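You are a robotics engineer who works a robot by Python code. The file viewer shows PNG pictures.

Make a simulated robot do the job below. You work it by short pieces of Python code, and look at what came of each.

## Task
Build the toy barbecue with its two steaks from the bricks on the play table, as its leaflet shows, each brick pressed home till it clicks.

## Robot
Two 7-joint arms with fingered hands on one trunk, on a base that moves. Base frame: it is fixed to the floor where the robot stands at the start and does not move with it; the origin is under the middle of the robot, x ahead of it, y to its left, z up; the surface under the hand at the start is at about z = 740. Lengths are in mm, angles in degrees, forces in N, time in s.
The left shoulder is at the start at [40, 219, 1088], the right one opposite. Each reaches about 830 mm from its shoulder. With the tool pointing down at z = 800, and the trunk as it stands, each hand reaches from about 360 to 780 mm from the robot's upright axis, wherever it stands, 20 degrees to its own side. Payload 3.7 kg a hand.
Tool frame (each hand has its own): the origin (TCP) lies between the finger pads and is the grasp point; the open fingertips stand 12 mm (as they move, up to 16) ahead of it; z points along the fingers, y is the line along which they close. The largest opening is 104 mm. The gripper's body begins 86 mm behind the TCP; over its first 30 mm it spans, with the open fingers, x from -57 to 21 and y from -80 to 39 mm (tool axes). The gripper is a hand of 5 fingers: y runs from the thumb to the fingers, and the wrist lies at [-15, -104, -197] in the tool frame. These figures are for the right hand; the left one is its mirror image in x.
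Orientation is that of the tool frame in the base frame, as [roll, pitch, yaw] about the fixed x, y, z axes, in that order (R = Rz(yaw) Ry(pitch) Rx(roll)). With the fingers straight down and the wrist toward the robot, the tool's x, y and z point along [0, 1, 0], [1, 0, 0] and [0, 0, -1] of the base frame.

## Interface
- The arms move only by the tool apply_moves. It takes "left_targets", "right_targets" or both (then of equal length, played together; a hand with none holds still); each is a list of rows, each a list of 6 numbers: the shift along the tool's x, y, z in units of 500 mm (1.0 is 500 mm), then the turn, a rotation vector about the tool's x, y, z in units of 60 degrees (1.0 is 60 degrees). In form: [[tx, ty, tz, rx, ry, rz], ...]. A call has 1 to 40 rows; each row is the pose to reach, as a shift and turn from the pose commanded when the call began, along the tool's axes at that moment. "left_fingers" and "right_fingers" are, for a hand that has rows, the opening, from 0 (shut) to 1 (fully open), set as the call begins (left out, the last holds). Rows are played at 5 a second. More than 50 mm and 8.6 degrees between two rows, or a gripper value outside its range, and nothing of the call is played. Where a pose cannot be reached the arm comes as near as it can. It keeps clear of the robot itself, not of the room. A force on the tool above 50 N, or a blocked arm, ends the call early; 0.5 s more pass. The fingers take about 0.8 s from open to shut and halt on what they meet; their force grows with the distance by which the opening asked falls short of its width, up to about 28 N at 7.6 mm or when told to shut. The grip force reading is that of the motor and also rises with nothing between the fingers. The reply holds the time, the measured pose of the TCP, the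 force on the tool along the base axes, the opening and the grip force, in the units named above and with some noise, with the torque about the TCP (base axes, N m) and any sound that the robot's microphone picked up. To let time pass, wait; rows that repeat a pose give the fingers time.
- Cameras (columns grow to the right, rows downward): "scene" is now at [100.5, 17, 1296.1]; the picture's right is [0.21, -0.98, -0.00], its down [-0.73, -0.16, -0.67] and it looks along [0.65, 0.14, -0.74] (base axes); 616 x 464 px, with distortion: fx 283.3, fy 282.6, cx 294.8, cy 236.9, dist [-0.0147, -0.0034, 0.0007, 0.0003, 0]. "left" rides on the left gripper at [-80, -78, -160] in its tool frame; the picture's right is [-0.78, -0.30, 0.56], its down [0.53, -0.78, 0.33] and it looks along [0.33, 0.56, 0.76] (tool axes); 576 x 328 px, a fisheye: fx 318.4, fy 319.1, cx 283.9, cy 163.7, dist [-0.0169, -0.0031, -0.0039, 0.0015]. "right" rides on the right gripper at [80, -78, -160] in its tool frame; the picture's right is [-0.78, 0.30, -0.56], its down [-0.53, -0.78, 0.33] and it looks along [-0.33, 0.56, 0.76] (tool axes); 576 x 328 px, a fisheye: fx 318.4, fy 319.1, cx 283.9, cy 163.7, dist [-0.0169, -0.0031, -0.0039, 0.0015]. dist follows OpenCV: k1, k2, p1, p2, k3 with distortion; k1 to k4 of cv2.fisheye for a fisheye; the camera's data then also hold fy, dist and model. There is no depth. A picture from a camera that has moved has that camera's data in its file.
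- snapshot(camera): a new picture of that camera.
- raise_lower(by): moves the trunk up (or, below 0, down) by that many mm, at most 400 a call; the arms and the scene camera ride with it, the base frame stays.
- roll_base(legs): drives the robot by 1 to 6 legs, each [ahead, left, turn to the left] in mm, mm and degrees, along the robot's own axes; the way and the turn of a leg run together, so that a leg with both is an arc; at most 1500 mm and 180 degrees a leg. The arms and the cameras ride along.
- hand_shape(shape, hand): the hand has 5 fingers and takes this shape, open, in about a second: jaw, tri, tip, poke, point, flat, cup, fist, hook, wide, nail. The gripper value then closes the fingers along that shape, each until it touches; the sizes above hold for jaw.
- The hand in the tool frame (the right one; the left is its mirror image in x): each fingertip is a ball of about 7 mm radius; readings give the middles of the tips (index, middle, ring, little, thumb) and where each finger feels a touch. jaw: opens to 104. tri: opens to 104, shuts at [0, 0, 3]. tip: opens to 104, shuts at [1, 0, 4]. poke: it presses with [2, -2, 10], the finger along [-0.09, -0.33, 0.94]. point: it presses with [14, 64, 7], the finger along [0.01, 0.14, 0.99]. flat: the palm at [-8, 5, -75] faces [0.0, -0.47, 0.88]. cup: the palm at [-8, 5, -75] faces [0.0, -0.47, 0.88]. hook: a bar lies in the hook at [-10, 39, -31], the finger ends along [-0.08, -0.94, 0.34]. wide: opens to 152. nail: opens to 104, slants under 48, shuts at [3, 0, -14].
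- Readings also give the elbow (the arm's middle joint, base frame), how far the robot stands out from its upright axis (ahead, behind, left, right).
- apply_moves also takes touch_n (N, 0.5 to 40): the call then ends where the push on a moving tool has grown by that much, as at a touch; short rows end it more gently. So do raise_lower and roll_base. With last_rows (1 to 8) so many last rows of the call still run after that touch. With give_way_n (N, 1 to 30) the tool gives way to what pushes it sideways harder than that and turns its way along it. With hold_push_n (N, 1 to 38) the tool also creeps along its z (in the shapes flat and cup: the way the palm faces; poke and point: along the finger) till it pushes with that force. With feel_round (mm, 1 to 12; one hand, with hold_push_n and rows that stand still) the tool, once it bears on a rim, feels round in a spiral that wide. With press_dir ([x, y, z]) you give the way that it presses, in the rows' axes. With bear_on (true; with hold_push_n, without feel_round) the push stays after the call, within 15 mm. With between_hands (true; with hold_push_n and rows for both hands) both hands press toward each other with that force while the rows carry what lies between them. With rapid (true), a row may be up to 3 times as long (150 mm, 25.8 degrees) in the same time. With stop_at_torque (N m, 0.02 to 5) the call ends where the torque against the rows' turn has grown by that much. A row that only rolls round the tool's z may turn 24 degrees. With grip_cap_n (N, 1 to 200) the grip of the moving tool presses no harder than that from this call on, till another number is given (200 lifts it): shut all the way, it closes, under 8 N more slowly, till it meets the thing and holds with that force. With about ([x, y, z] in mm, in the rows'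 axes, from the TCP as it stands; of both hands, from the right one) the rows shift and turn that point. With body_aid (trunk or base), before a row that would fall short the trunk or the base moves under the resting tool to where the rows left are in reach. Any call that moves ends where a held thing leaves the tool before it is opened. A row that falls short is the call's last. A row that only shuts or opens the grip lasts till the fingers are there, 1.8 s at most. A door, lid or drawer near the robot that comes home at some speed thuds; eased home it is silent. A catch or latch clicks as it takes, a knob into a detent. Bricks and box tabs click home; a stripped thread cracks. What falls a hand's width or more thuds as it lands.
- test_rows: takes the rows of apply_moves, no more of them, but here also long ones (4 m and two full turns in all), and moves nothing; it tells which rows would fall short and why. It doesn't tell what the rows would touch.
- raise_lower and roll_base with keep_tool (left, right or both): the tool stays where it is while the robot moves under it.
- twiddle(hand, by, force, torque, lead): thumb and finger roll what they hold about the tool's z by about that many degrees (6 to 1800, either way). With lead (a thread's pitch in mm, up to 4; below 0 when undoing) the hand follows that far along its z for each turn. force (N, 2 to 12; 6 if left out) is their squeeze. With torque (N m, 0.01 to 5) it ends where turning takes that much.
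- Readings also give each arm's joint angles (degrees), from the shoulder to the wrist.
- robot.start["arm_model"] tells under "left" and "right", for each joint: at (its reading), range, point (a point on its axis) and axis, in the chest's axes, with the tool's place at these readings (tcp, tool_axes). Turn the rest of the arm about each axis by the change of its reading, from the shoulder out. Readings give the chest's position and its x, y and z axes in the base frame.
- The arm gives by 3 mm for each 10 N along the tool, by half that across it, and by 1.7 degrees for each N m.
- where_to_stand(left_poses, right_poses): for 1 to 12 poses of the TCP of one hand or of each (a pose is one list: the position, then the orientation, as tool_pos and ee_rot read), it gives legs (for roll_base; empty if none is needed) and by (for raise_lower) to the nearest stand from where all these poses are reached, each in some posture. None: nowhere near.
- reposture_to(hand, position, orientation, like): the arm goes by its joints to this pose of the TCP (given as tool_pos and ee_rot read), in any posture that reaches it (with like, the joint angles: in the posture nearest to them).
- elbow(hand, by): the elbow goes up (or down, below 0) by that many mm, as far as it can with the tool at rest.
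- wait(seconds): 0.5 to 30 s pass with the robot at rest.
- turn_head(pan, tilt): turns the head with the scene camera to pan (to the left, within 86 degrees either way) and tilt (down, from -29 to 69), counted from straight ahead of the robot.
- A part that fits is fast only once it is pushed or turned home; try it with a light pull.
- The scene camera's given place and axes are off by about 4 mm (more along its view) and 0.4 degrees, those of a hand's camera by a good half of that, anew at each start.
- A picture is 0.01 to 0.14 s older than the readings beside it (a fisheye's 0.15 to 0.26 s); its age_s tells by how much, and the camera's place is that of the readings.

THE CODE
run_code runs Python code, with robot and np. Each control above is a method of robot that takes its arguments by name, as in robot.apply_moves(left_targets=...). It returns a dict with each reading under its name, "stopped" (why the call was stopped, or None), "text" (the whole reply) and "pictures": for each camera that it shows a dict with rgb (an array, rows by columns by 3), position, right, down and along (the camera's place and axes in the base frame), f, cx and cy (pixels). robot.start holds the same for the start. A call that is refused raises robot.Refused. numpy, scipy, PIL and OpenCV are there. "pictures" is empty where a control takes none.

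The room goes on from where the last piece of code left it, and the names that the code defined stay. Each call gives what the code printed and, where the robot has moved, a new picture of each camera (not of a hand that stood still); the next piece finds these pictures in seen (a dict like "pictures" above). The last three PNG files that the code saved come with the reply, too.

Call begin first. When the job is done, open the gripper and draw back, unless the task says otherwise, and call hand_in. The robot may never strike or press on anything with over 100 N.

Request:
begin()

```text
The code runs in /workdir/runs/start0.
time: 0.0
left_tool_pos: [540.0, 258.7, 980.6]
left_ee_rot: [-179.8, 0.1, 89.9]
left_ft_force: [0.2, 0.2, -1.0]
left_wrist_torque: [0.0, -0.01, 0.0]
left_grip_width: 103.6
left_grasp_force: 0.1
left_shape: jaw
left_fingertips: [[-6.0, 57.4, 2.7], [11.0, 59.0, 4.3], [27.7, 59.5, 0.1], [42.7, 57.1, -18.5], [0.3, -59.1, 1.7]]
left_joint angles: [58.1, 34.8, -22.7, 104.1, 41.5, -108.0, 28.0]
left_elbow: [276.2, 393.8, 964.2]
right_tool_pos: [450.1, -164.3, 1041.8]
right_ee_rot: [-180.0, 0.0, 90.0]
right_ft_force: [0.9, -0.3, -0.1]
right_wrist_torque: [0.01, 0.02, 0.02]
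right_grip_width: 103.6
right_grasp_force: 0.1
right_shape: jaw
right_fingertips: [[6.3, 58.2, 3.5], [-10.8, 58.6, 3.6], [-28.4, 59.5, 0.5], [-42.9, 56.7, -19.6], [0.5, -59.0, 2.5]]
right_joint angles: [88.5, 43.7, -55.7, 119.7, 68.6, -107.3, 64.5]
right_elbow: [278.1, -425.1, 1094.1]
trunk travel left (down, up): [-325.0, 146.0]
robot x, y, heading: [-1.2, -3.6, -0.1]
stands out: [616.0, 386.0, 471.0, 501.0]
chest position: [2.0, 0.7, 1086.9]
chest axes: [[1.0, 0.0, -0.002], [0.0, 1.0, -0.0001], [0.002, 0.0001, 1.0]]
head pan, tilt: [12.2, 47.9]
at 0 s; pictures: scene, right, left
```

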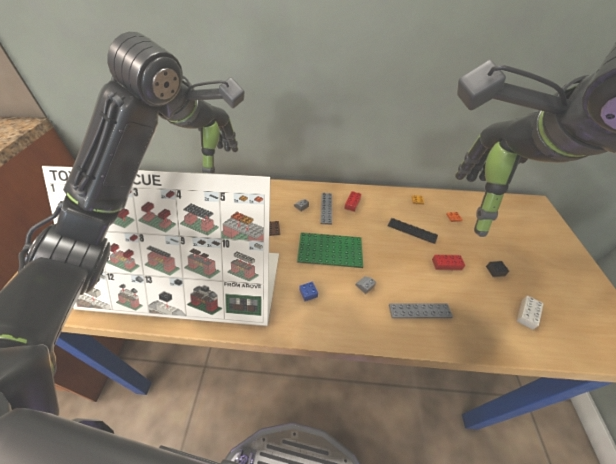

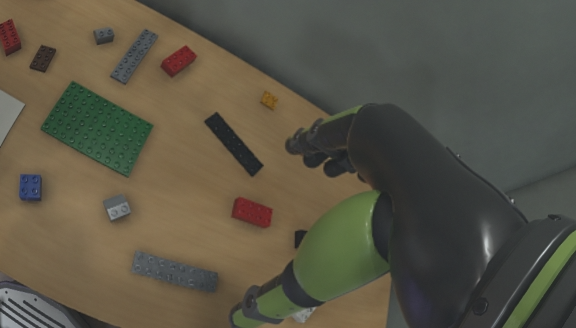

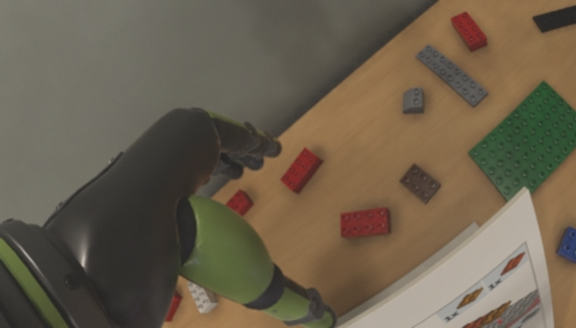

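```python
import numpy as np, cv2, os, time
from PIL import Image
print(robot.start.keys())
print(robot.start['arm_model'])
for k,v in robot.start['pictures'].items():
    print(k,{a:b for a,b in v.items() if a!='rgb'})
def save(img,name,s=1,box=None):
    if isinstance(img,dict): img=img['rgb']
    if box is not None:
        img=img[box[1]:box[3],box[0]:box[2]]
    if s!=1: img=cv2.resize(img,None,fx=s,fy=s,interpolation=cv2.INTER_CUBIC)
    Image.fromarray(np.ascontiguousarray(img)).save(name)
save(robot.start['pictures']['scene'],'a.png',5,(30,150,290,340))
print(os.getcwd())
print([m for m in dir(robot) if not m.startswith('_')])
```

```text
dict_keys(['stopped', 'text', 'time', 'left_tool_pos', 'left_ee_rot', 'left_ft_force', 'left_wrist_torque', 'left_grip_width', 'left_grasp_force', 'left_shape', 'left_fingertips', 'left_joint angles', 'left_elbow', 'right_tool_pos', 'right_ee_rot', 'right_ft_force', 'right_wrist_torque', 'right_grip_width', 'right_grasp_force', 'right_shape', 'right_fingertips', 'right_joint angles', 'right_elbow', 'trunk travel left (down, up)', 'robot x, y, heading', 'stands out', 'chest position', 'chest axes', 'head pan, tilt', 'pictures', 'arm_model'])
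{'left': {'at': [58.15, 34.84, -22.68, 104.07, 41.53, -108.0, 27.97], 'range': [[-66.0, 170.0], [-23.0, 147.0], [-147.0, 147.0], [2.0, 144.0], [-164.0, 164.0], [-115.0, 115.0], [-172.0, 172.0]], 'point': [[37.8, 150.5, 0.7], [37.8, 219.0, 0.7], [104.2, 273.3, -40.4], [272.7, 393.9, -122.9], [334.7, 361.6, -57.4], [430.9, 272.8, 92.7], [464.1, 272.8, 48.8]], 'axis': [[0.0, -1.0, -0.0001], [0.526, -0.0001, 0.8505], [-0.698, -0.5713, 0.4317], [0.2454, -0.7572, -0.6054], [-0.4829, 0.446, -0.7536], [-0.3736, -0.8833, -0.2833], [-0.604, -0.0002, 0.797]], 'slides': [False, False, False, False, False, False, False], 'tcp': [535.9, 257.9, -104.3], 'tool_axes': [[-0.0003, 1.0, 0.0001], [1.0, 0.0003, 0.0027], [0.0027, 0.0001, -1.0]]}, 'right': {'at': [88.51, 43.65, -55.72, 119.74, 68.55, -107.31, 64.51], 'range': [[-66.0, 170.0], [-23.0, 147.0], [-147.0, 147.0], [2.0, 144.0], [-164.0, 164.0], [-115.0, 115.0], [-172.0, 172.0]], 'point': [[37.8, -150.8, 0.6], [37.8, -219.3, 0.6], [106.7, -285.0, -1.0], [278.9, -426.3, 6.1], [311.1, -351.6, 56.8], [340.6, -180.1, 153.5], [373.8, -180.1, 109.7]], 'axis': [[0.0, -1.0, -0.0001], [-0.024, 0.0001, -0.9997], [0.7233, -0.6903, -0.0174], [-0.3689, -0.4077, 0.8353], [0.148, 0.8615, 0.4858], [0.7192, -0.4309, 0.5451], [0.6041, 0.0002, -0.7969]], 'slides': [False, False, False, False, False, False, False], 'tcp': [445.6, -165.1, -43.5], 'tool_axes': [[0.0004, 1.0, 0.0005], [1.0, -0.0004, 0.0029], [0.0029, 0.0005, -1.0]]}}
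scene {'position': array([ 100.5,   17. , 1296.1]), 'right': array([ 2.112e-01, -9.774e-01, -3.000e-04]), 'down': array([-0.7264, -0.1567, -0.6692]), 'along': array([ 0.654 ,  0.1415, -0.7431]), 'f': 283.3, 'cx': 294.8, 'cy': 236.9, 'fy': 282.6, 'dist': array([-0.0147, -0.0034,  0.0007,  0.0003,  0.    ]), 'model': 'radial', 'age_s': 0.033}
right {'position': array([ 372.6,  -84.9, 1201.3]), 'right': array([ 0.2973, -0.776 ,  0.5564]), 'down': array([-0.7777, -0.5348, -0.3304]), 'along': array([ 0.5539, -0.3345, -0.7625]), 'f': 318.4, 'cx': 283.9, 'cy': 163.7, 'fy': 319.1, 'dist': array([-0.0169, -0.0031, -0.0039,  0.0015]), 'model': 'fisheye', 'age_s': 0.219}
left {'position': array([ 462.2,  176.9, 1140.1]), 'right': array([-0.2955, -0.7769, -0.556 ]), 'down': array([-0.7773,  0.5338, -0.3329]), 'along': array([ 0.5555,  0.3339, -0.7616]), 'f': 318.4, 'cx': 283.9, 'cy': 163.7, 'fy': 319.1, 'dist': array([-0.0169, -0.0031, -0.0039,  0.0015]), 'model': 'fisheye', 'age_s': 0.185}
/workdir/runs/start0
['Refused', 'start']
at 0 s; pictures: a.png
```

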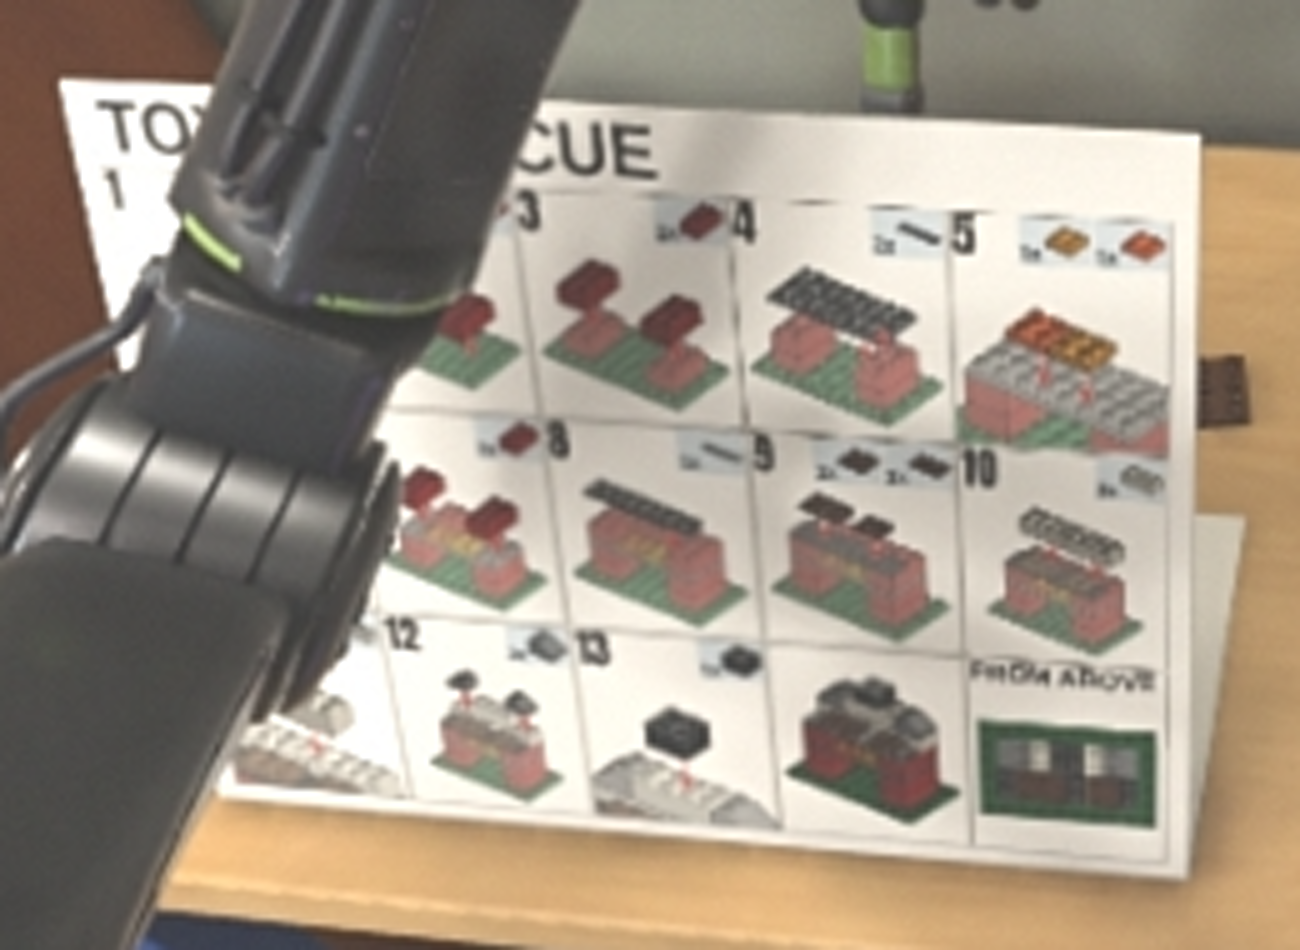

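```python
from scipy.spatial.transform import Rotation as Rot
np.set_printoptions(precision=2,suppress=True,linewidth=160)
def Rm(rpy): return Rot.from_euler('xyz',rpy,degrees=True).as_matrix()
def rpy(R): return Rot.from_matrix(R).as_euler('xyz',degrees=True)
def Kof(p): return np.array([[p['f'],0,p['cx']],[0,p.get('fy',p['f']),p['cy']],[0,0,1.]])
def Rc(p):
    M=np.array([p['right'],p['down'],p['along']],float).T
    u,s,vt=np.linalg.svd(M); return u@vt
def rays(p,uv):
    uv=np.array(uv,float).reshape(-1,1,2)
    if p['model']=='fisheye': n=cv2.fisheye.undistortPoints(uv,Kof(p),np.array(p['dist'],float).reshape(4,1))
    else: n=cv2.undistortPoints(uv,Kof(p),np.array(p['dist'],float))
    n=n.reshape(-1,2); d=np.c_[n,np.ones(len(n))]@Rc(p).T
    return d/np.linalg.norm(d,axis=1)[:,None]
def onz(p,uv,z=740):
    d=rays(p,uv); c=np.array(p['position'],float); t=(z-c[2])/d[:,2]
    return c+d*t[:,None]
def proj(p,P):
    P=np.array(P,float).reshape(-1,3); q=(P-np.array(p['position']))@Rc(p)
    K=Kof(p); D=np.array(p['dist'],float)
    if p['model']=='fisheye':
        r=np.hypot(q[:,0],q[:,1]); th=np.arctan2(r,q[:,2]); t2=th*th
        td=th*(1+D[0]*t2+D[1]*t2**2+D[2]*t2**3+D[3]*t2**4); s=td/np.maximum(r,1e-9)
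        x=q[:,0]*s;y=q[:,1]*s
    else:
        a=q[:,0]/q[:,2];b=q[:,1]/q[:,2];r2=a*a+b*b;f=1+D[0]*r2+D[1]*r2*r2+D[4]*r2**3
        x=a*f+2*D[2]*a*b+D[3]*(r2+2*a*a); y=b*f+D[2]*(r2+2*b*b)+2*D[3]*a*b
    return np.c_[K[0,0]*x+K[0,2],K[1,1]*y+K[1,2]]
def tri(pairs):
    A=np.zeros((3,3));b=np.zeros(3)
    for p,uv in pairs:
        d=rays(p,[uv])[0];M=np.eye(3)-np.outer(d,d);A+=M;b+=M@np.array(p['position'])
    X=np.linalg.solve(A,b)
    return X,[np.round(proj(p,X)[0]-np.array(uv),1) for p,uv in pairs]
S0=robot.start['pictures']
sc=S0['scene']
print(onz(sc,[(268,325),(73,309),(278,254),(301,233),(362,237),(363,267),(297,262),(545,195),(616,380),(60,328),(272,180)]))
print(tri([(sc,(301,233)),(S0['right'],(73,82)),(S0['left'],(543,81))]))
print(tri([(sc,(301,233)),(S0['right'],(73,82)),(S0['left'],(470,152))]))
print(tri([(sc,(362,237)),(S0['right'],(153,125)),(S0['left'],(543,81))]))
print(tri([(sc,(270,177)),(S0['left'],(526,187))]))
```

```text
[[ 338.47  125.21  740.  ]
 [ 282.42  549.12  740.  ]
 [ 524.58  151.85  740.  ]
 [ 607.19  109.67  740.  ]
 [ 627.08  -50.71  740.  ]
 [ 528.95  -58.53  740.  ]
 [ 510.13  100.17  740.  ]
 [ 925.38 -597.81  740.  ]
 [ 366.24 -534.93  740.  ]
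 [ 238.93  544.83  740.  ]
 [ 816.85  247.31  740.  ]]
(array([532.54,  60.11, 875.55]), [array([ 17. , -14.5]), array([-6.9, -1.9]), array([-1.8, 48.3])])
(array([598.86, 105.72, 749.2 ]), [array([0.9, 0.1]), array([-0.7, -0.4]), array([-0.7,  0.4])])
(array([617.77, -49.13, 749.23]), [array([-0.2,  0.1]), array([-0.2,  0.2]), array([-0.1, -0.7])])
(array([ 481.  ,  141.19, 1007.4 ]), [array([ 0.7, -0.3]), array([-1.3,  3.1])])
at 0 s; pictures: none, as the robot has not moved
```

```python
ST=dict(robot.start)
def upd(r):
    for k,v in r.items():
        if k not in('pictures',): ST[k]=v
    return r
def pose(h): return np.array(ST[h+'_tool_pos'],float),Rm(ST[h+'_ee_rot'])
def rows_to(h,P,R=None,step=40,astep=7,frm=None,nmin=1):
    p0,R0=frm if frm is not None else pose(h)
    if R is None: R=R0
    d=R0.T@(np.array(P,float)-p0); rv=Rot.from_matrix(R0.T@R).as_rotvec(degrees=True)
    n=max(nmin,int(np.ceil(max(np.linalg.norm(d)/step,np.linalg.norm(rv)/astep))))
    return [list(np.r_[d*(i/n)/500,rv*(i/n)/60]) for i in range(1,n+1)]
def brief(h,r=None):
    r=r or ST
    print(h,'t',r.get('time'),'pos',r[h+'_tool_pos'],'rot',r[h+'_ee_rot'],'F',r[h+'_ft_force'],'w',r[h+'_grip_width'],'g',r[h+'_grasp_force'],'stop',r.get('stopped'))
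def mv(h,P,R=None,f=None,step=40,astep=7,hold=0,q=False,**kw):
    rows=rows_to(h,P,R,step,astep)
    rows+= [rows[-1]]*hold
    assert len(rows)<=40,len(rows)
    a={h+'_targets':rows}
    if f is not None: a[h+'_fingers']=f
    r=upd(robot.apply_moves(**a,**kw))
    if not q: brief(h,r)
    return r
def test(h,P,R=None):
    rows=rows_to(h,P,R,60,12)
    r=robot.test_rows(**{h+'_targets':rows}); print(r['text']); return r
p,R=pose('left')
test('left',p+[0,0,130])
r=mv('left',p+[20,0,130])
print(r['text'])
```

```text
every row is in reach
left fingertips at the last pose, as now bent (base frame): [[596.0, 252.0, 1108.0], [597.0, 269.0, 1107.0], [598.0, 286.0, 1111.0], [595.0, 301.0, 1130.0], [479.0, 258.0, 1109.0]]
left t 2.0 pos [556.3, 260.5, 1111.7] rot [-179.8, 0.1, 89.9] F [1.2, -0.5, -0.4] w 103.6 g 0.1 stop None
time: 2.0
left_tool_pos: [556.3, 260.5, 1111.7]
left_ee_rot: [-179.8, 0.1, 89.9]
left_ft_force: [1.2, -0.5, -0.4]
left_wrist_torque: [0.0, -0.03, -0.01]
left_grip_width: 103.6
left_grasp_force: 0.1
left_shape: jaw
left_fingertips: [[-6.0, 57.4, 2.7], [11.0, 59.0, 4.3], [27.7, 59.5, 0.1], [42.7, 57.1, -18.5], [0.3, -59.1, 1.7]]
left_joint angles: [87.3, 38.7, -41.5, 87.9, 57.8, -107.0, 31.2]
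left_elbow: [296.5, 408.9, 1100.5]
right_tool_pos: [450.3, -164.2, 1041.8]
right_ee_rot: [-180.0, 0.0, 90.0]
right_ft_force: [-1.2, -0.3, 0.4]
right_wrist_torque: [0.02, 0.0, 0.03]
right_grip_width: 103.6
right_grasp_force: 0.2
right_shape: jaw
right_fingertips: [[6.3, 58.2, 3.5], [-10.8, 58.6, 3.6], [-28.4, 59.5, 0.5], [-42.9, 56.7, -19.6], [0.5, -59.0, 2.5]]
right_joint angles: [86.5, 43.7, -55.0, 120.6, 67.2, -107.4, 64.5]
right_elbow: [278.1, -425.1, 1094.1]
left joints allow a turn about the tool's z of: [90.0, -110.0]
trunk travel left (down, up): [-325.0, 146.0]
robot x, y, heading: [-1.2, -3.6, -0.1]
stands out: [634.0, 382.0, 487.0, 501.0]
chest position: [2.3, 0.1, 1095.7]
chest axes: [[1.0, 0.0, -0.0022], [0.0, 1.0, -0.0002], [0.0022, 0.0002, 1.0]]
head pan, tilt: [12.2, 47.9]
at 2 s; pictures: scene, left
```

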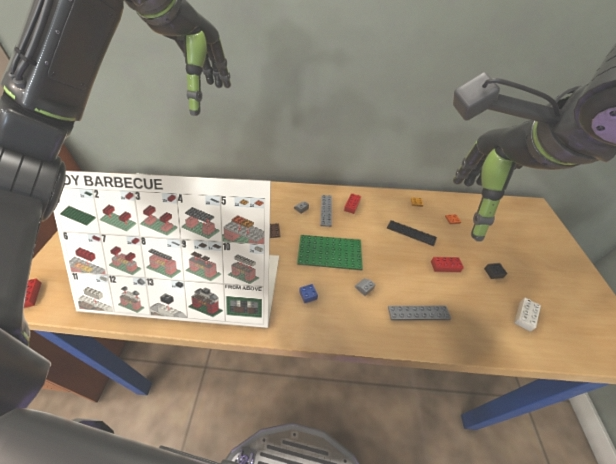

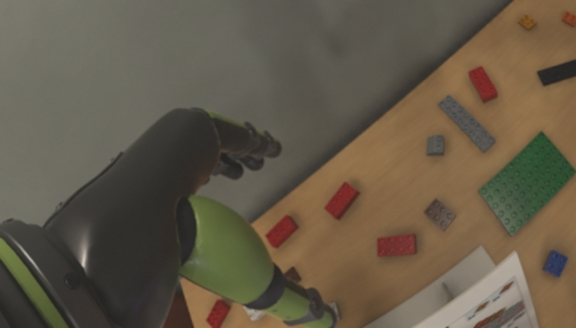

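```python
def snap(c):
    r=robot.snapshot(camera=c); return r['pictures'][c]
ims=[]
for pan,tilt in [(80,50),(45,45),(-40,45),(-80,50)]:
    upd(robot.turn_head(pan=pan,tilt=tilt)); ims.append(snap('scene'))
save(np.vstack([np.hstack([ims[0]['rgb'],ims[1]['rgb']]),np.hstack([ims[2]['rgb'],ims[3]['rgb']])]),'a.png')
upd(robot.turn_head(pan=30,tilt=45)); L0=snap('scene')
save(L0,'b.png',2)
```

```text
at 11 s; pictures: scene, a.png, b.png
```

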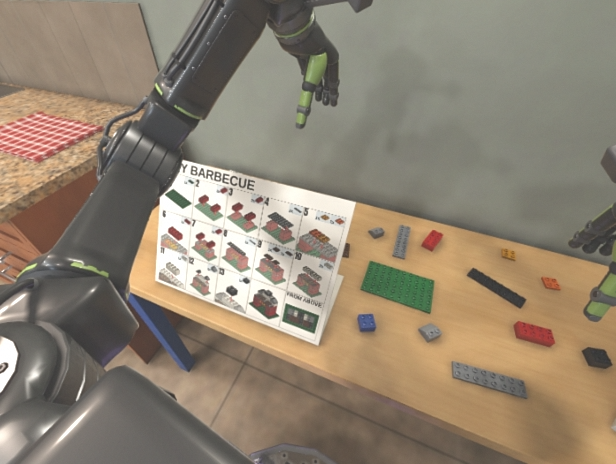

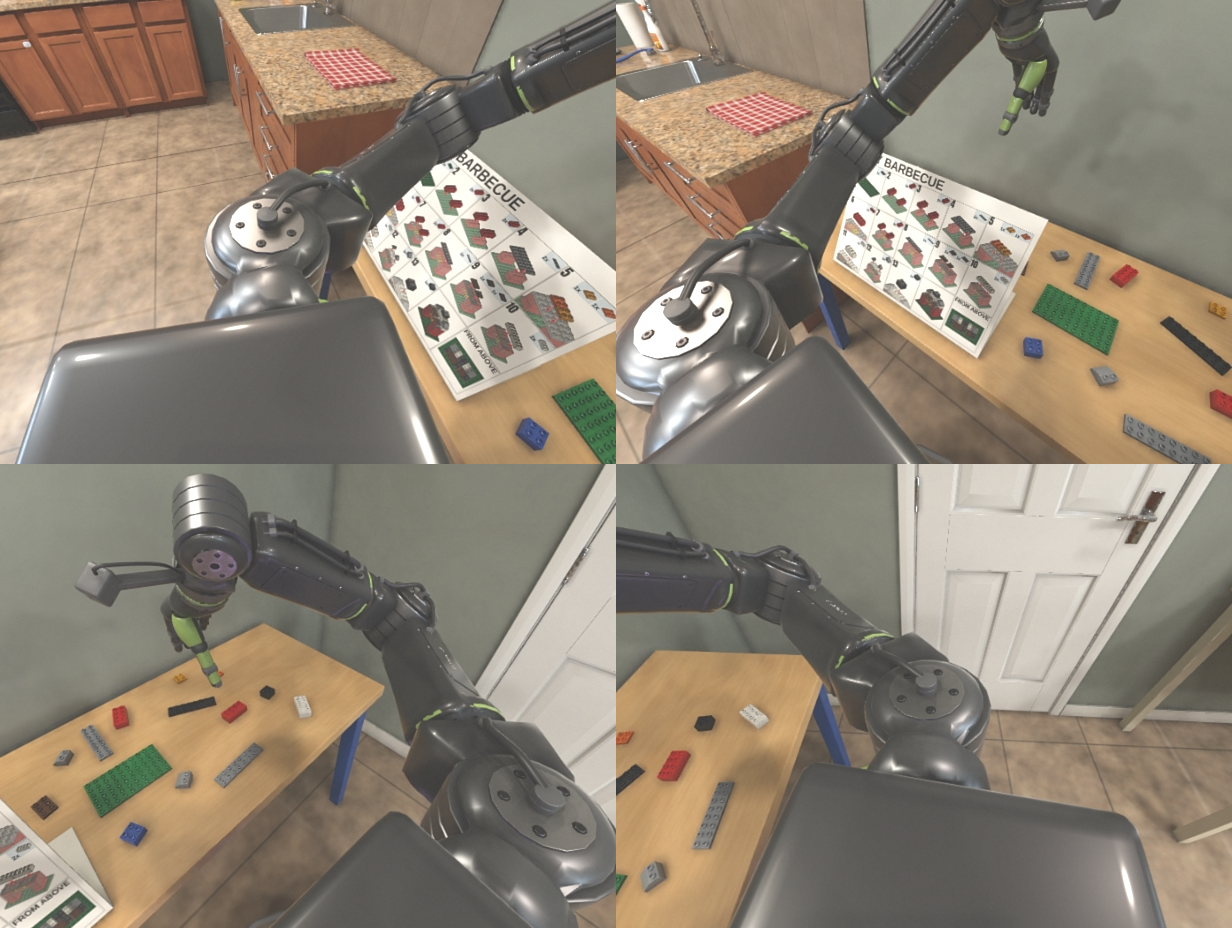

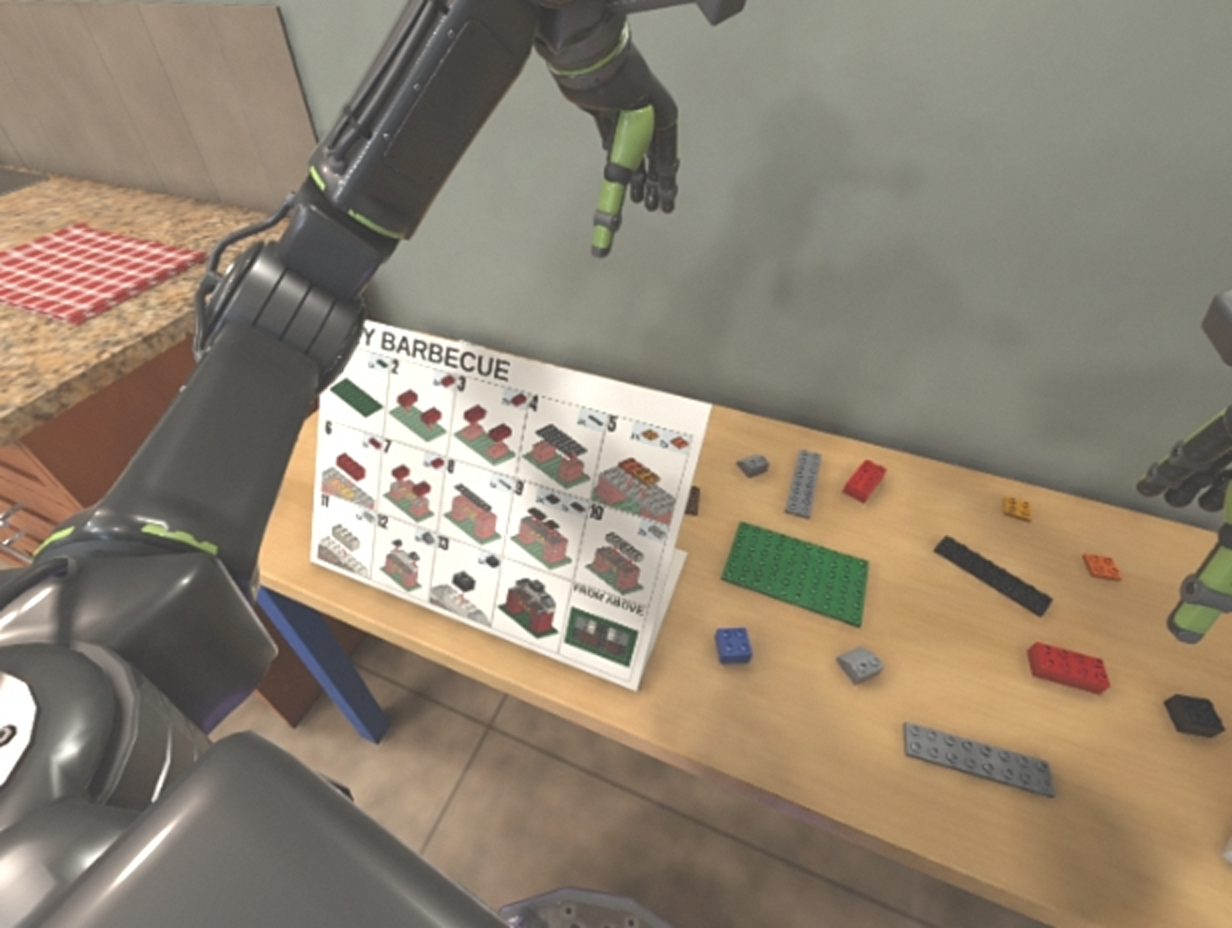

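```python
r=upd(robot.roll_base(legs=[[-280,0,0],[0,400,0]]))
print(r['text'])
upd(robot.turn_head(pan=0,tilt=35))
upd(robot.hand_shape(shape='fist',hand='right'))
```

```text
time: 15.5
left_tool_pos: [278.0, 669.0, 1110.4]
left_ee_rot: [-179.9, 0.2, 90.6]
left_ft_force: [0.6, 0.6, 0.3]
left_wrist_torque: [-0.03, 0.0, 0.01]
left_grip_width: 103.8
left_grasp_force: 0.1
left_shape: jaw
left_fingertips: [[-6.0, 57.4, 2.7], [11.0, 59.0, 4.3], [27.7, 59.5, 0.1], [42.7, 57.1, -18.5], [0.3, -59.1, 1.7]]
left_joint angles: [87.3, 38.8, -41.5, 87.9, 57.8, -107.0, 31.1]
left_elbow: [15.2, 809.6, 1099.4]
right_tool_pos: [174.8, 242.2, 1041.5]
right_ee_rot: [-179.9, 0.0, 90.6]
right_ft_force: [-0.2, -0.1, 0.1]
right_wrist_torque: [-0.01, -0.01, -0.01]
right_grip_width: 103.6
right_grasp_force: 0.1
right_shape: jaw
right_fingertips: [[6.3, 58.2, 3.5], [-10.8, 58.6, 3.6], [-28.4, 59.5, 0.5], [-42.9, 56.7, -19.6], [0.5, -59.0, 2.5]]
right_joint angles: [86.5, 43.6, -55.0, 120.6, 67.2, -107.4, 64.5]
right_elbow: [8.0, -21.5, 1094.0]
trunk travel left (down, up): [-334.0, 138.0]
robot x, y, heading: [-277.4, 401.3, 0.7]
stands out: [634.0, 382.0, 487.0, 500.0]
chest position: [-274.8, 401.2, 1096.1]
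chest axes: [[0.9999, 0.01, -0.0022], [-0.01, 0.9999, -0.0007], [0.0022, 0.0007, 1.0]]
head pan, tilt: [30.0, 45.1]
at 18 s; pictures: scene, right, left
```

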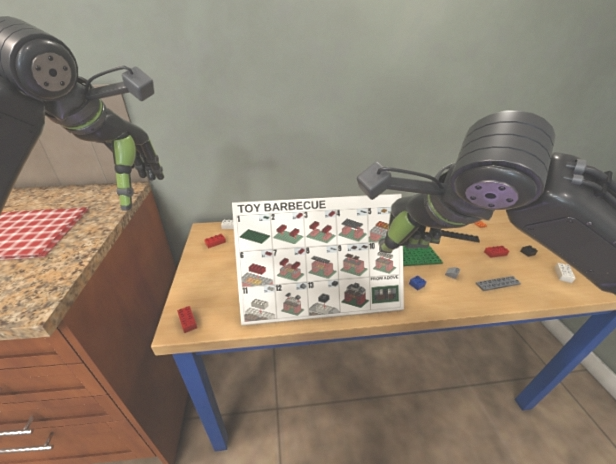

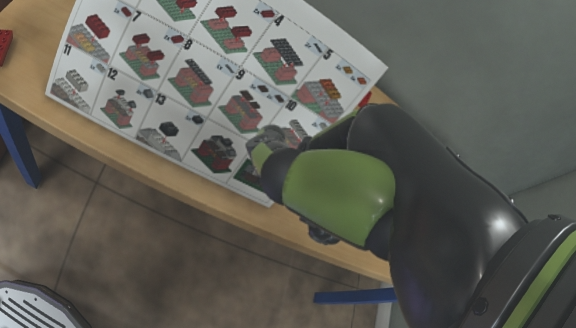

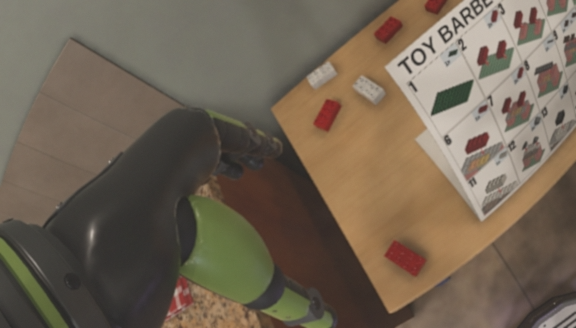

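```python
s1=seen
TL=tri([(s1['scene'],(232.5,202.5)),(s1['left'],(386,67))]); print(TL)
BL=tri([(s1['scene'],(241,325)),(s1['left'],(481,221)),(s1['right'],(45,94))]); print(BL)
BR=tri([(s1['scene'],(403,309.5)),(s1['right'],(269,207)),(L0,(319,345))]); print(BR)
TR=tri([(s1['right'],(388,68)),(L0,(355.5,202.5)),(sc,(270,177))]); print(TR)
C=np.array([TL[0],TR[0],BR[0],BL[0]])
lu=(C[1]-C[0]+C[2]-C[3]);lu/=np.linalg.norm(lu)
lv=(C[3]-C[0]+C[2]-C[1]);lv-=lu*(lv@lu);lv/=np.linalg.norm(lv)
ln=-np.cross(lu,lv); lo=C[0]
print(lu,lv,ln,(C-lo)@np.array([lu,lv,ln]).T)
CAMP={'right':np.array([80,-78,-160.]),'left':np.array([-80,-78,-160.])}
CAMR={}
for h in('right','left'):
    R=Rm(robot.start[h+'_ee_rot']); CAMR[h]=R.T@Rc(S0[h]); print(h,CAMR[h],R.T@(S0[h]['position']-np.array(robot.start[h+'_tool_pos'])))
def rect(p,u0,u1,v0,v1,s):
    U,V=np.meshgrid(np.arange(u0,u1,1/s),np.arange(v0,v1,1/s))
    P=lo+U[...,None]*lu+V[...,None]*lv
    uv=proj(p,P.reshape(-1,3)).reshape(U.shape+(2,)).astype(np.float32)
    return cv2.remap(p['rgb'],uv[...,0],uv[...,1],cv2.INTER_CUBIC)
save(rect(s1['right'],-10,440,-10,320,3),'a.png')
```

```text
(array([ 416.68,  554.87, 1011.59]), [array([-0.3,  0.2]), array([ 0.2, -0.7])])
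(array([274.61, 537.21, 749.59]), [array([0.9, 0.3]), array([-0.5, -0.7]), array([-1.4, -0.3])])
(array([333.75, 122.91, 745.9 ]), [array([ 1.1, -0.7]), array([-2.2, -0.4]), array([0.2, 0.2])])
(array([ 476.33,  141.89, 1009.63]), [array([-0.3,  0.6]), array([ 0.6, -0.6]), array([-0.5,  0.1])])
[ 0.14 -0.99 -0.01] [-0.48 -0.06 -0.88] [-0.87 -0.13  0.48] [[  0.     0.     0.  ]
 [417.27  -0.92   0.11]
 [417.57 299.49   0.  ]
 [ -0.94 298.56   0.11]]
right [[-0.78 -0.53 -0.33]
 [ 0.3  -0.78  0.55]
 [-0.56  0.33  0.76]] [  79.4  -77.5 -159.5]
left [[-0.78  0.53  0.34]
 [-0.29 -0.78  0.56]
 [ 0.56  0.33  0.76]] [ -82.21  -78.21 -159.08]
at 18 s; pictures: a.png
```

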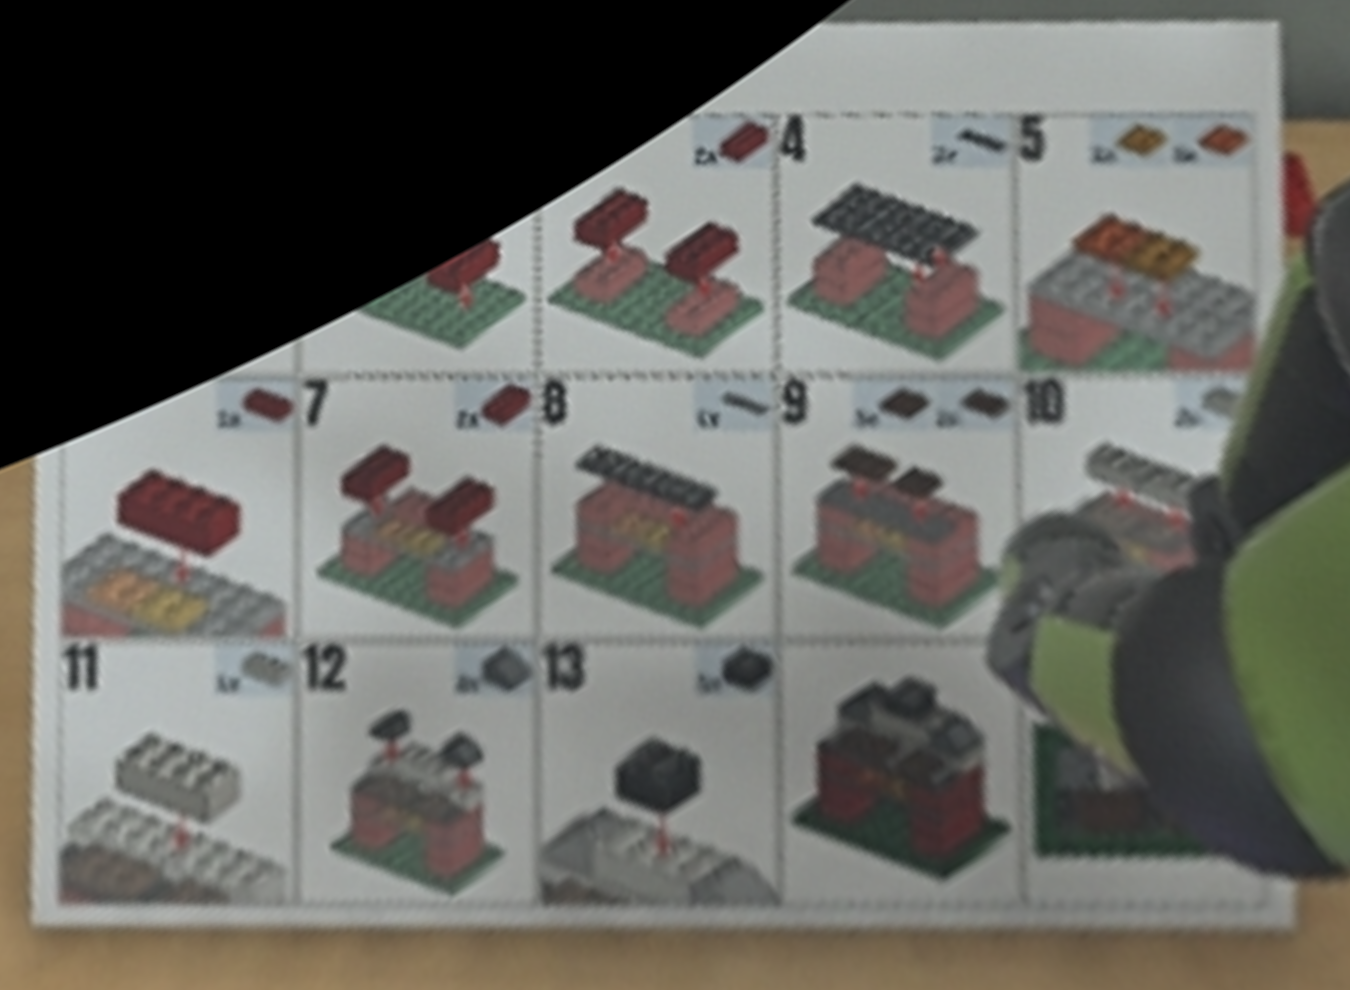

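```python
import itertools
for h in CAMR:
    pass
def frame(a,b):
    a=np.array(a,float);a/=np.linalg.norm(a);b=np.array(b,float);b=b-a*(a@b);b/=np.linalg.norm(b)
    return np.array([a,b,np.cross(a,b)]).T
def look_pose(h,target,vdir,dist,px,xhint):
    th=(px[0]-283.9)/318.4; ph=(px[1]-163.7)/319.1; r=np.hypot(th,ph)+1e-9
    dc=np.array([np.sin(r)*th/r,np.sin(r)*ph/r,np.cos(r)]); dt=CAMR[h]@dc
    R=frame(vdir,xhint)@frame(dt,[1,0,0]).T
    v=np.array(vdir,float)/np.linalg.norm(vdir)
    cam=np.array(target)-v*dist
    return cam-R@CAMP[h],R
fistbox=np.array(list(itertools.product([-58,28],[-52,41],[-129,-12])),float)
def panel(n): 
    i=(n-1)%5;j=(n-1)//5
    return 10+80*i+40, 29+87.5*j+44
def lview(u,v,d=192,px=(105,150)):
    return look_pose('right',lo+u*lu+v*lv,-ln,d,px,-lu)
for n in range(1,16):
    P,R=lview(*panel(n))
    B=P+fistbox@R.T; W=P+R@np.array([-15,-104,-197.])
    print(n,P,rpy(R),'clear',((B-lo)@ln).min().round(),'minz',B[:,2].min().round(),'wrist',W)
P,R=lview(*panel(3),d=260); test('right',P,R)
P,R=lview(*panel(11)); test('right',P,R)
P,R=lview(*panel(15)); test('right',P,R)
```

```text
1 [387.37 393.26 976.13] [138.62   3.8   90.47] clear 22.0 minz 949.0 wrist [ 179.18  381.82 1056.01]
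2 [398.74 314.08 975.59] [138.62   3.8   90.47] clear 22.0 minz 948.0 wrist [ 190.56  302.63 1055.47]
3 [410.11 234.89 975.05] [138.62   3.8   90.47] clear 22.0 minz 948.0 wrist [ 201.93  223.45 1054.92]
4 [421.48 155.71 974.51] [138.62   3.8   90.47] clear 22.0 minz 947.0 wrist [ 213.3   144.26 1054.38]
5 [432.85  76.52 973.97] [138.62   3.8   90.47] clear 22.0 minz 947.0 wrist [ 224.67   65.08 1053.84]
6 [345.8  387.82 899.33] [138.62   3.8   90.47] clear 22.0 minz 872.0 wrist [137.62 376.37 979.2 ]
7 [357.17 308.63 898.79] [138.62   3.8   90.47] clear 22.0 minz 872.0 wrist [148.99 297.19 978.66]
8 [368.54 229.45 898.25] [138.62   3.8   90.47] clear 22.0 minz 871.0 wrist [160.36 218.   978.12]
9 [379.91 150.26 897.71] [138.62   3.8   90.47] clear 22.0 minz 871.0 wrist [171.73 138.82 977.58]
10 [391.28  71.08 897.17] [138.62   3.8   90.47] clear 22.0 minz 870.0 wrist [183.1   59.63 977.04]
11 [304.23 382.38 822.53] [138.62   3.8   90.47] clear 22.0 minz 795.0 wrist [ 96.05 370.93 902.4 ]
12 [315.6  303.19 821.99] [138.62   3.8   90.47] clear 22.0 minz 795.0 wrist [107.42 291.74 901.86]
13 [326.97 224.   821.45] [138.62   3.8   90.47] clear 22.0 minz 794.0 wrist [118.79 212.56 901.32]
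14 [338.34 144.82 820.91] [138.62   3.8   90.47] clear 22.0 minz 794.0 wrist [130.16 133.37 900.78]
15 [349.71  65.63 820.37] [138.62   3.8   90.47] clear 22.0 minz 793.0 wrist [141.53  54.19 900.24]
every row is in reach
right fingertips at the last pose, as now bent (base frame): [[309.0, 234.0, 1048.0], [308.0, 219.0, 1046.0], [305.0, 203.0, 1045.0], [302.0, 191.0, 1049.0], [353.0, 249.0, 1036.0]]
every row is in reach
right fingertips at the last pose, as now bent (base frame): [[263.0, 390.0, 863.0], [261.0, 375.0, 861.0], [259.0, 360.0, 860.0], [256.0, 347.0, 864.0], [306.0, 406.0, 851.0]]
every row is in reach
right fingertips at the last pose, as now bent (base frame): [[308.0, 73.0, 860.0], [306.0, 58.0, 859.0], [304.0, 43.0, 858.0], [301.0, 30.0, 862.0], [352.0, 89.0, 849.0]]
at 18 s; pictures: scene
```

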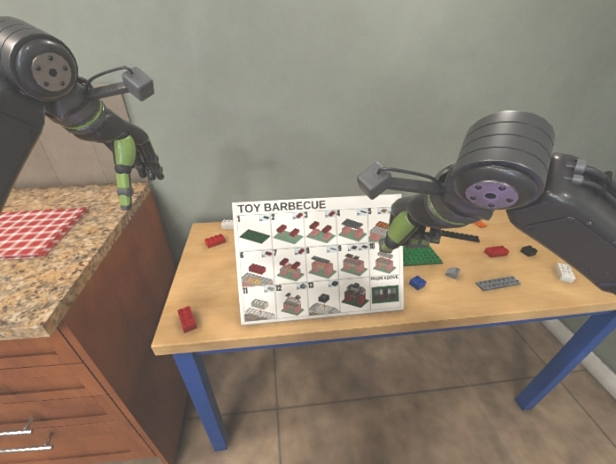

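```python
P,R=lview(*panel(3),d=250); mv('right',P,R,step=30,astep=6,hold=2)
p=snap('right'); save(rect(p,-10,440,-10,220,3),'a.png')
```

```text
right t 21.2 pos [357.7, 227.2, 1005.1] rot [138.6, 3.8, 90.2] F [0.3, -0.5, 0.2] w 0.3 g 0.1 stop None
at 21 s; pictures: scene, right, a.png
```

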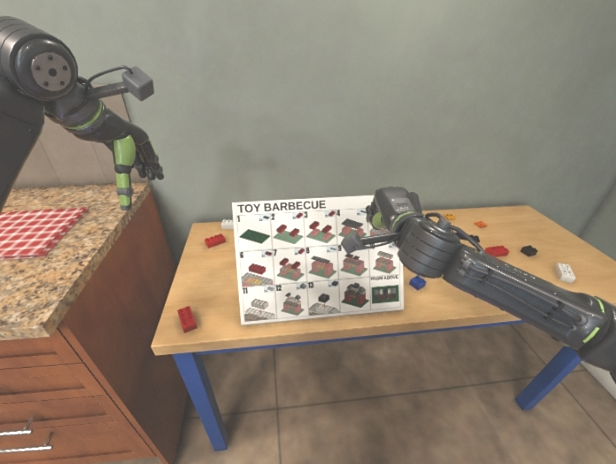

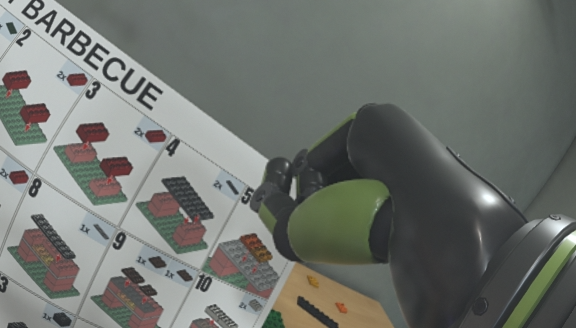

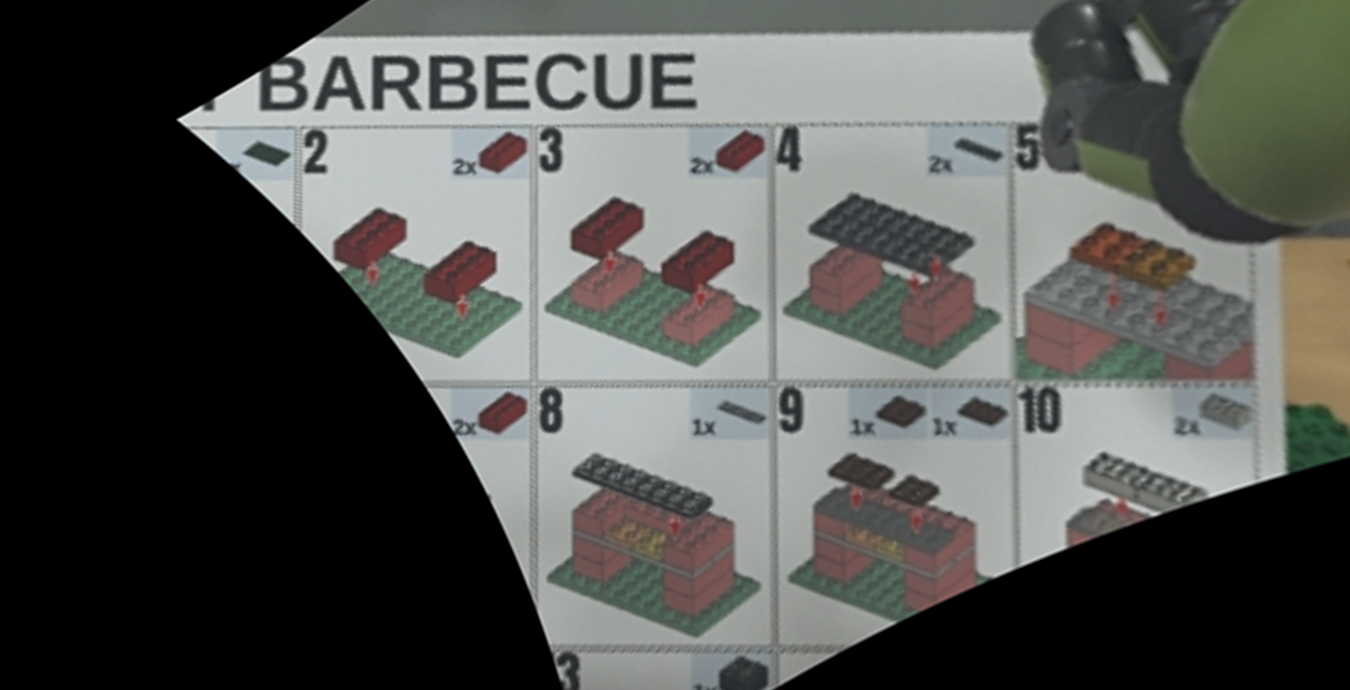

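```python
PV={}
def shoot_panel(n,d=195):
    P,R=lview(*panel(n),d=d,px=(112,155)); r=mv('right',P,R,step=25,hold=3,q=True)
    assert r['stopped'] is None, r['stopped']
    PV[n]=[snap('right') for i in range(3)]
def prect(n,s=8,m=4):
    u,v=panel(n)
    im=np.mean([rect(p,u-40-m,u+40+m,v-44-m,v+44+m,s).astype(float) for p in PV[n]],0)
    w=np.percentile(im.reshape(-1,3),90,axis=0)
    return np.clip(im/w*245,0,255).astype(np.uint8)
for n in (5,4,3,2,1): shoot_panel(n)
save(np.hstack([prect(1),prect(2)]),'a.png');save(np.hstack([prect(3),prect(4)]),'b.png');save(prect(5),'c.png')
```

```text
at 31 s; pictures: scene, right, a.png, b.png, c.png
```

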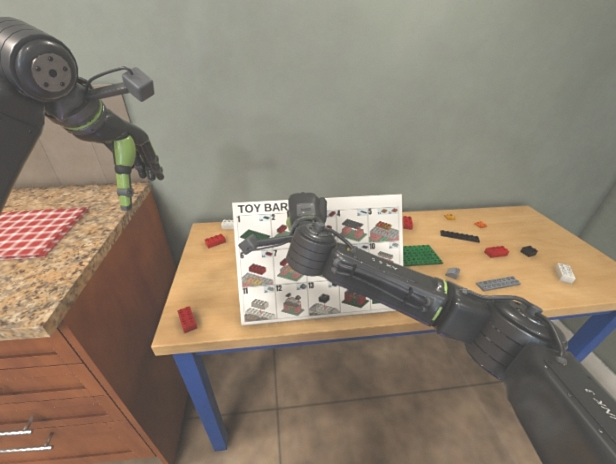

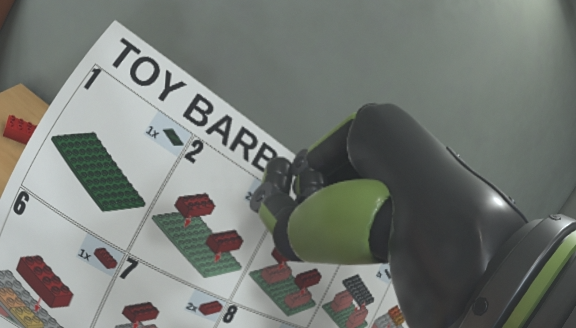

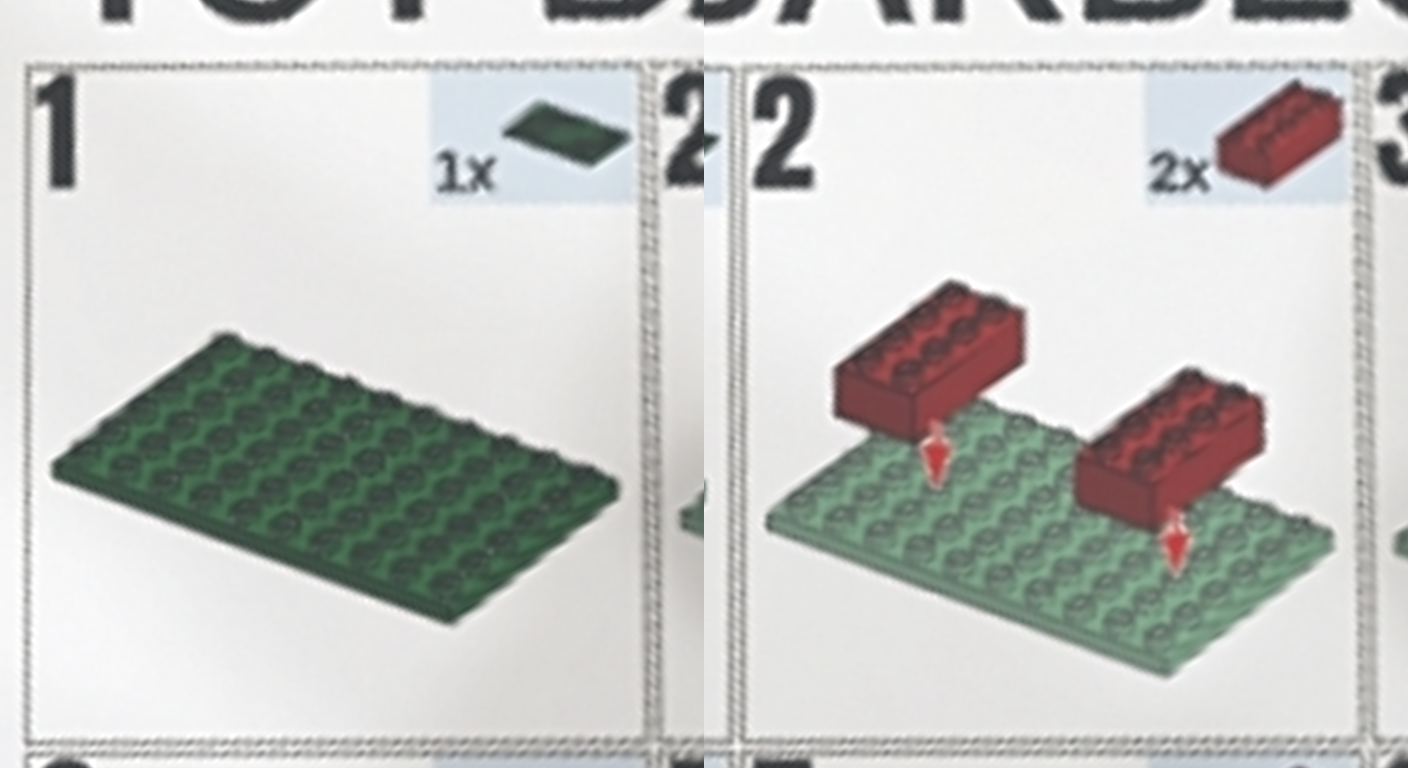

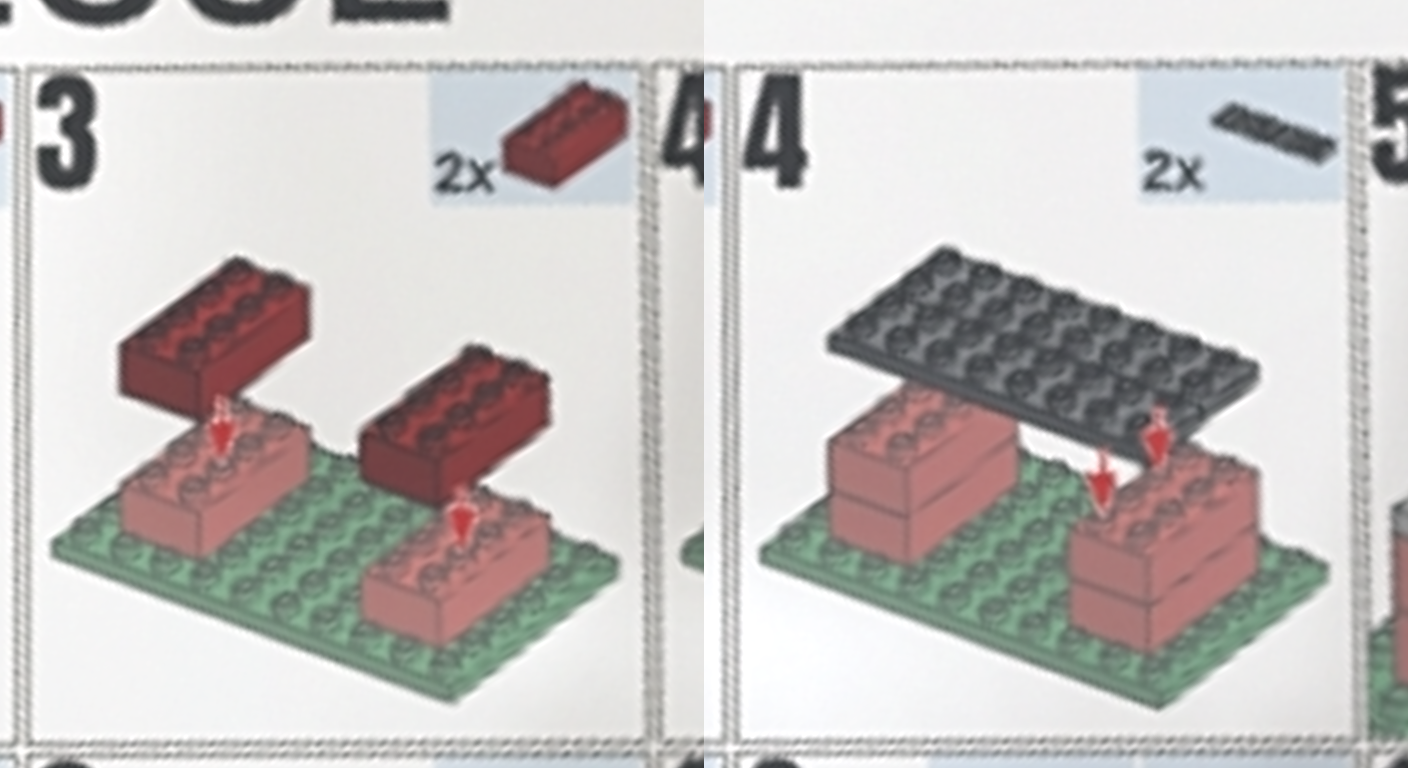

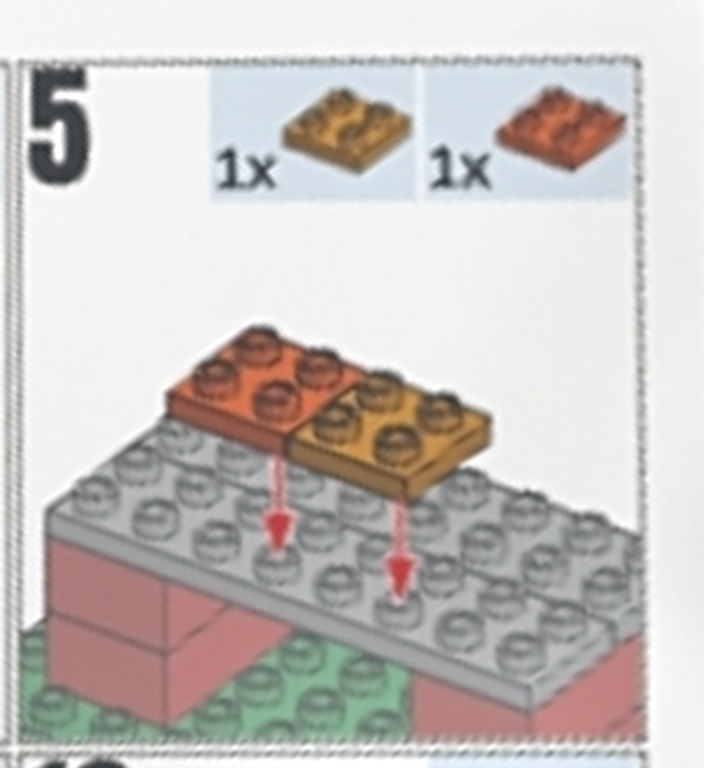

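```python
for n in (6,7,8,9,10): shoot_panel(n)
save(np.hstack([prect(6),prect(7)]),'a.png');save(np.hstack([prect(8),prect(9)]),'b.png');save(prect(10),'c.png')
```

```text
at 39 s; pictures: scene, right, a.png, b.png, c.png
```

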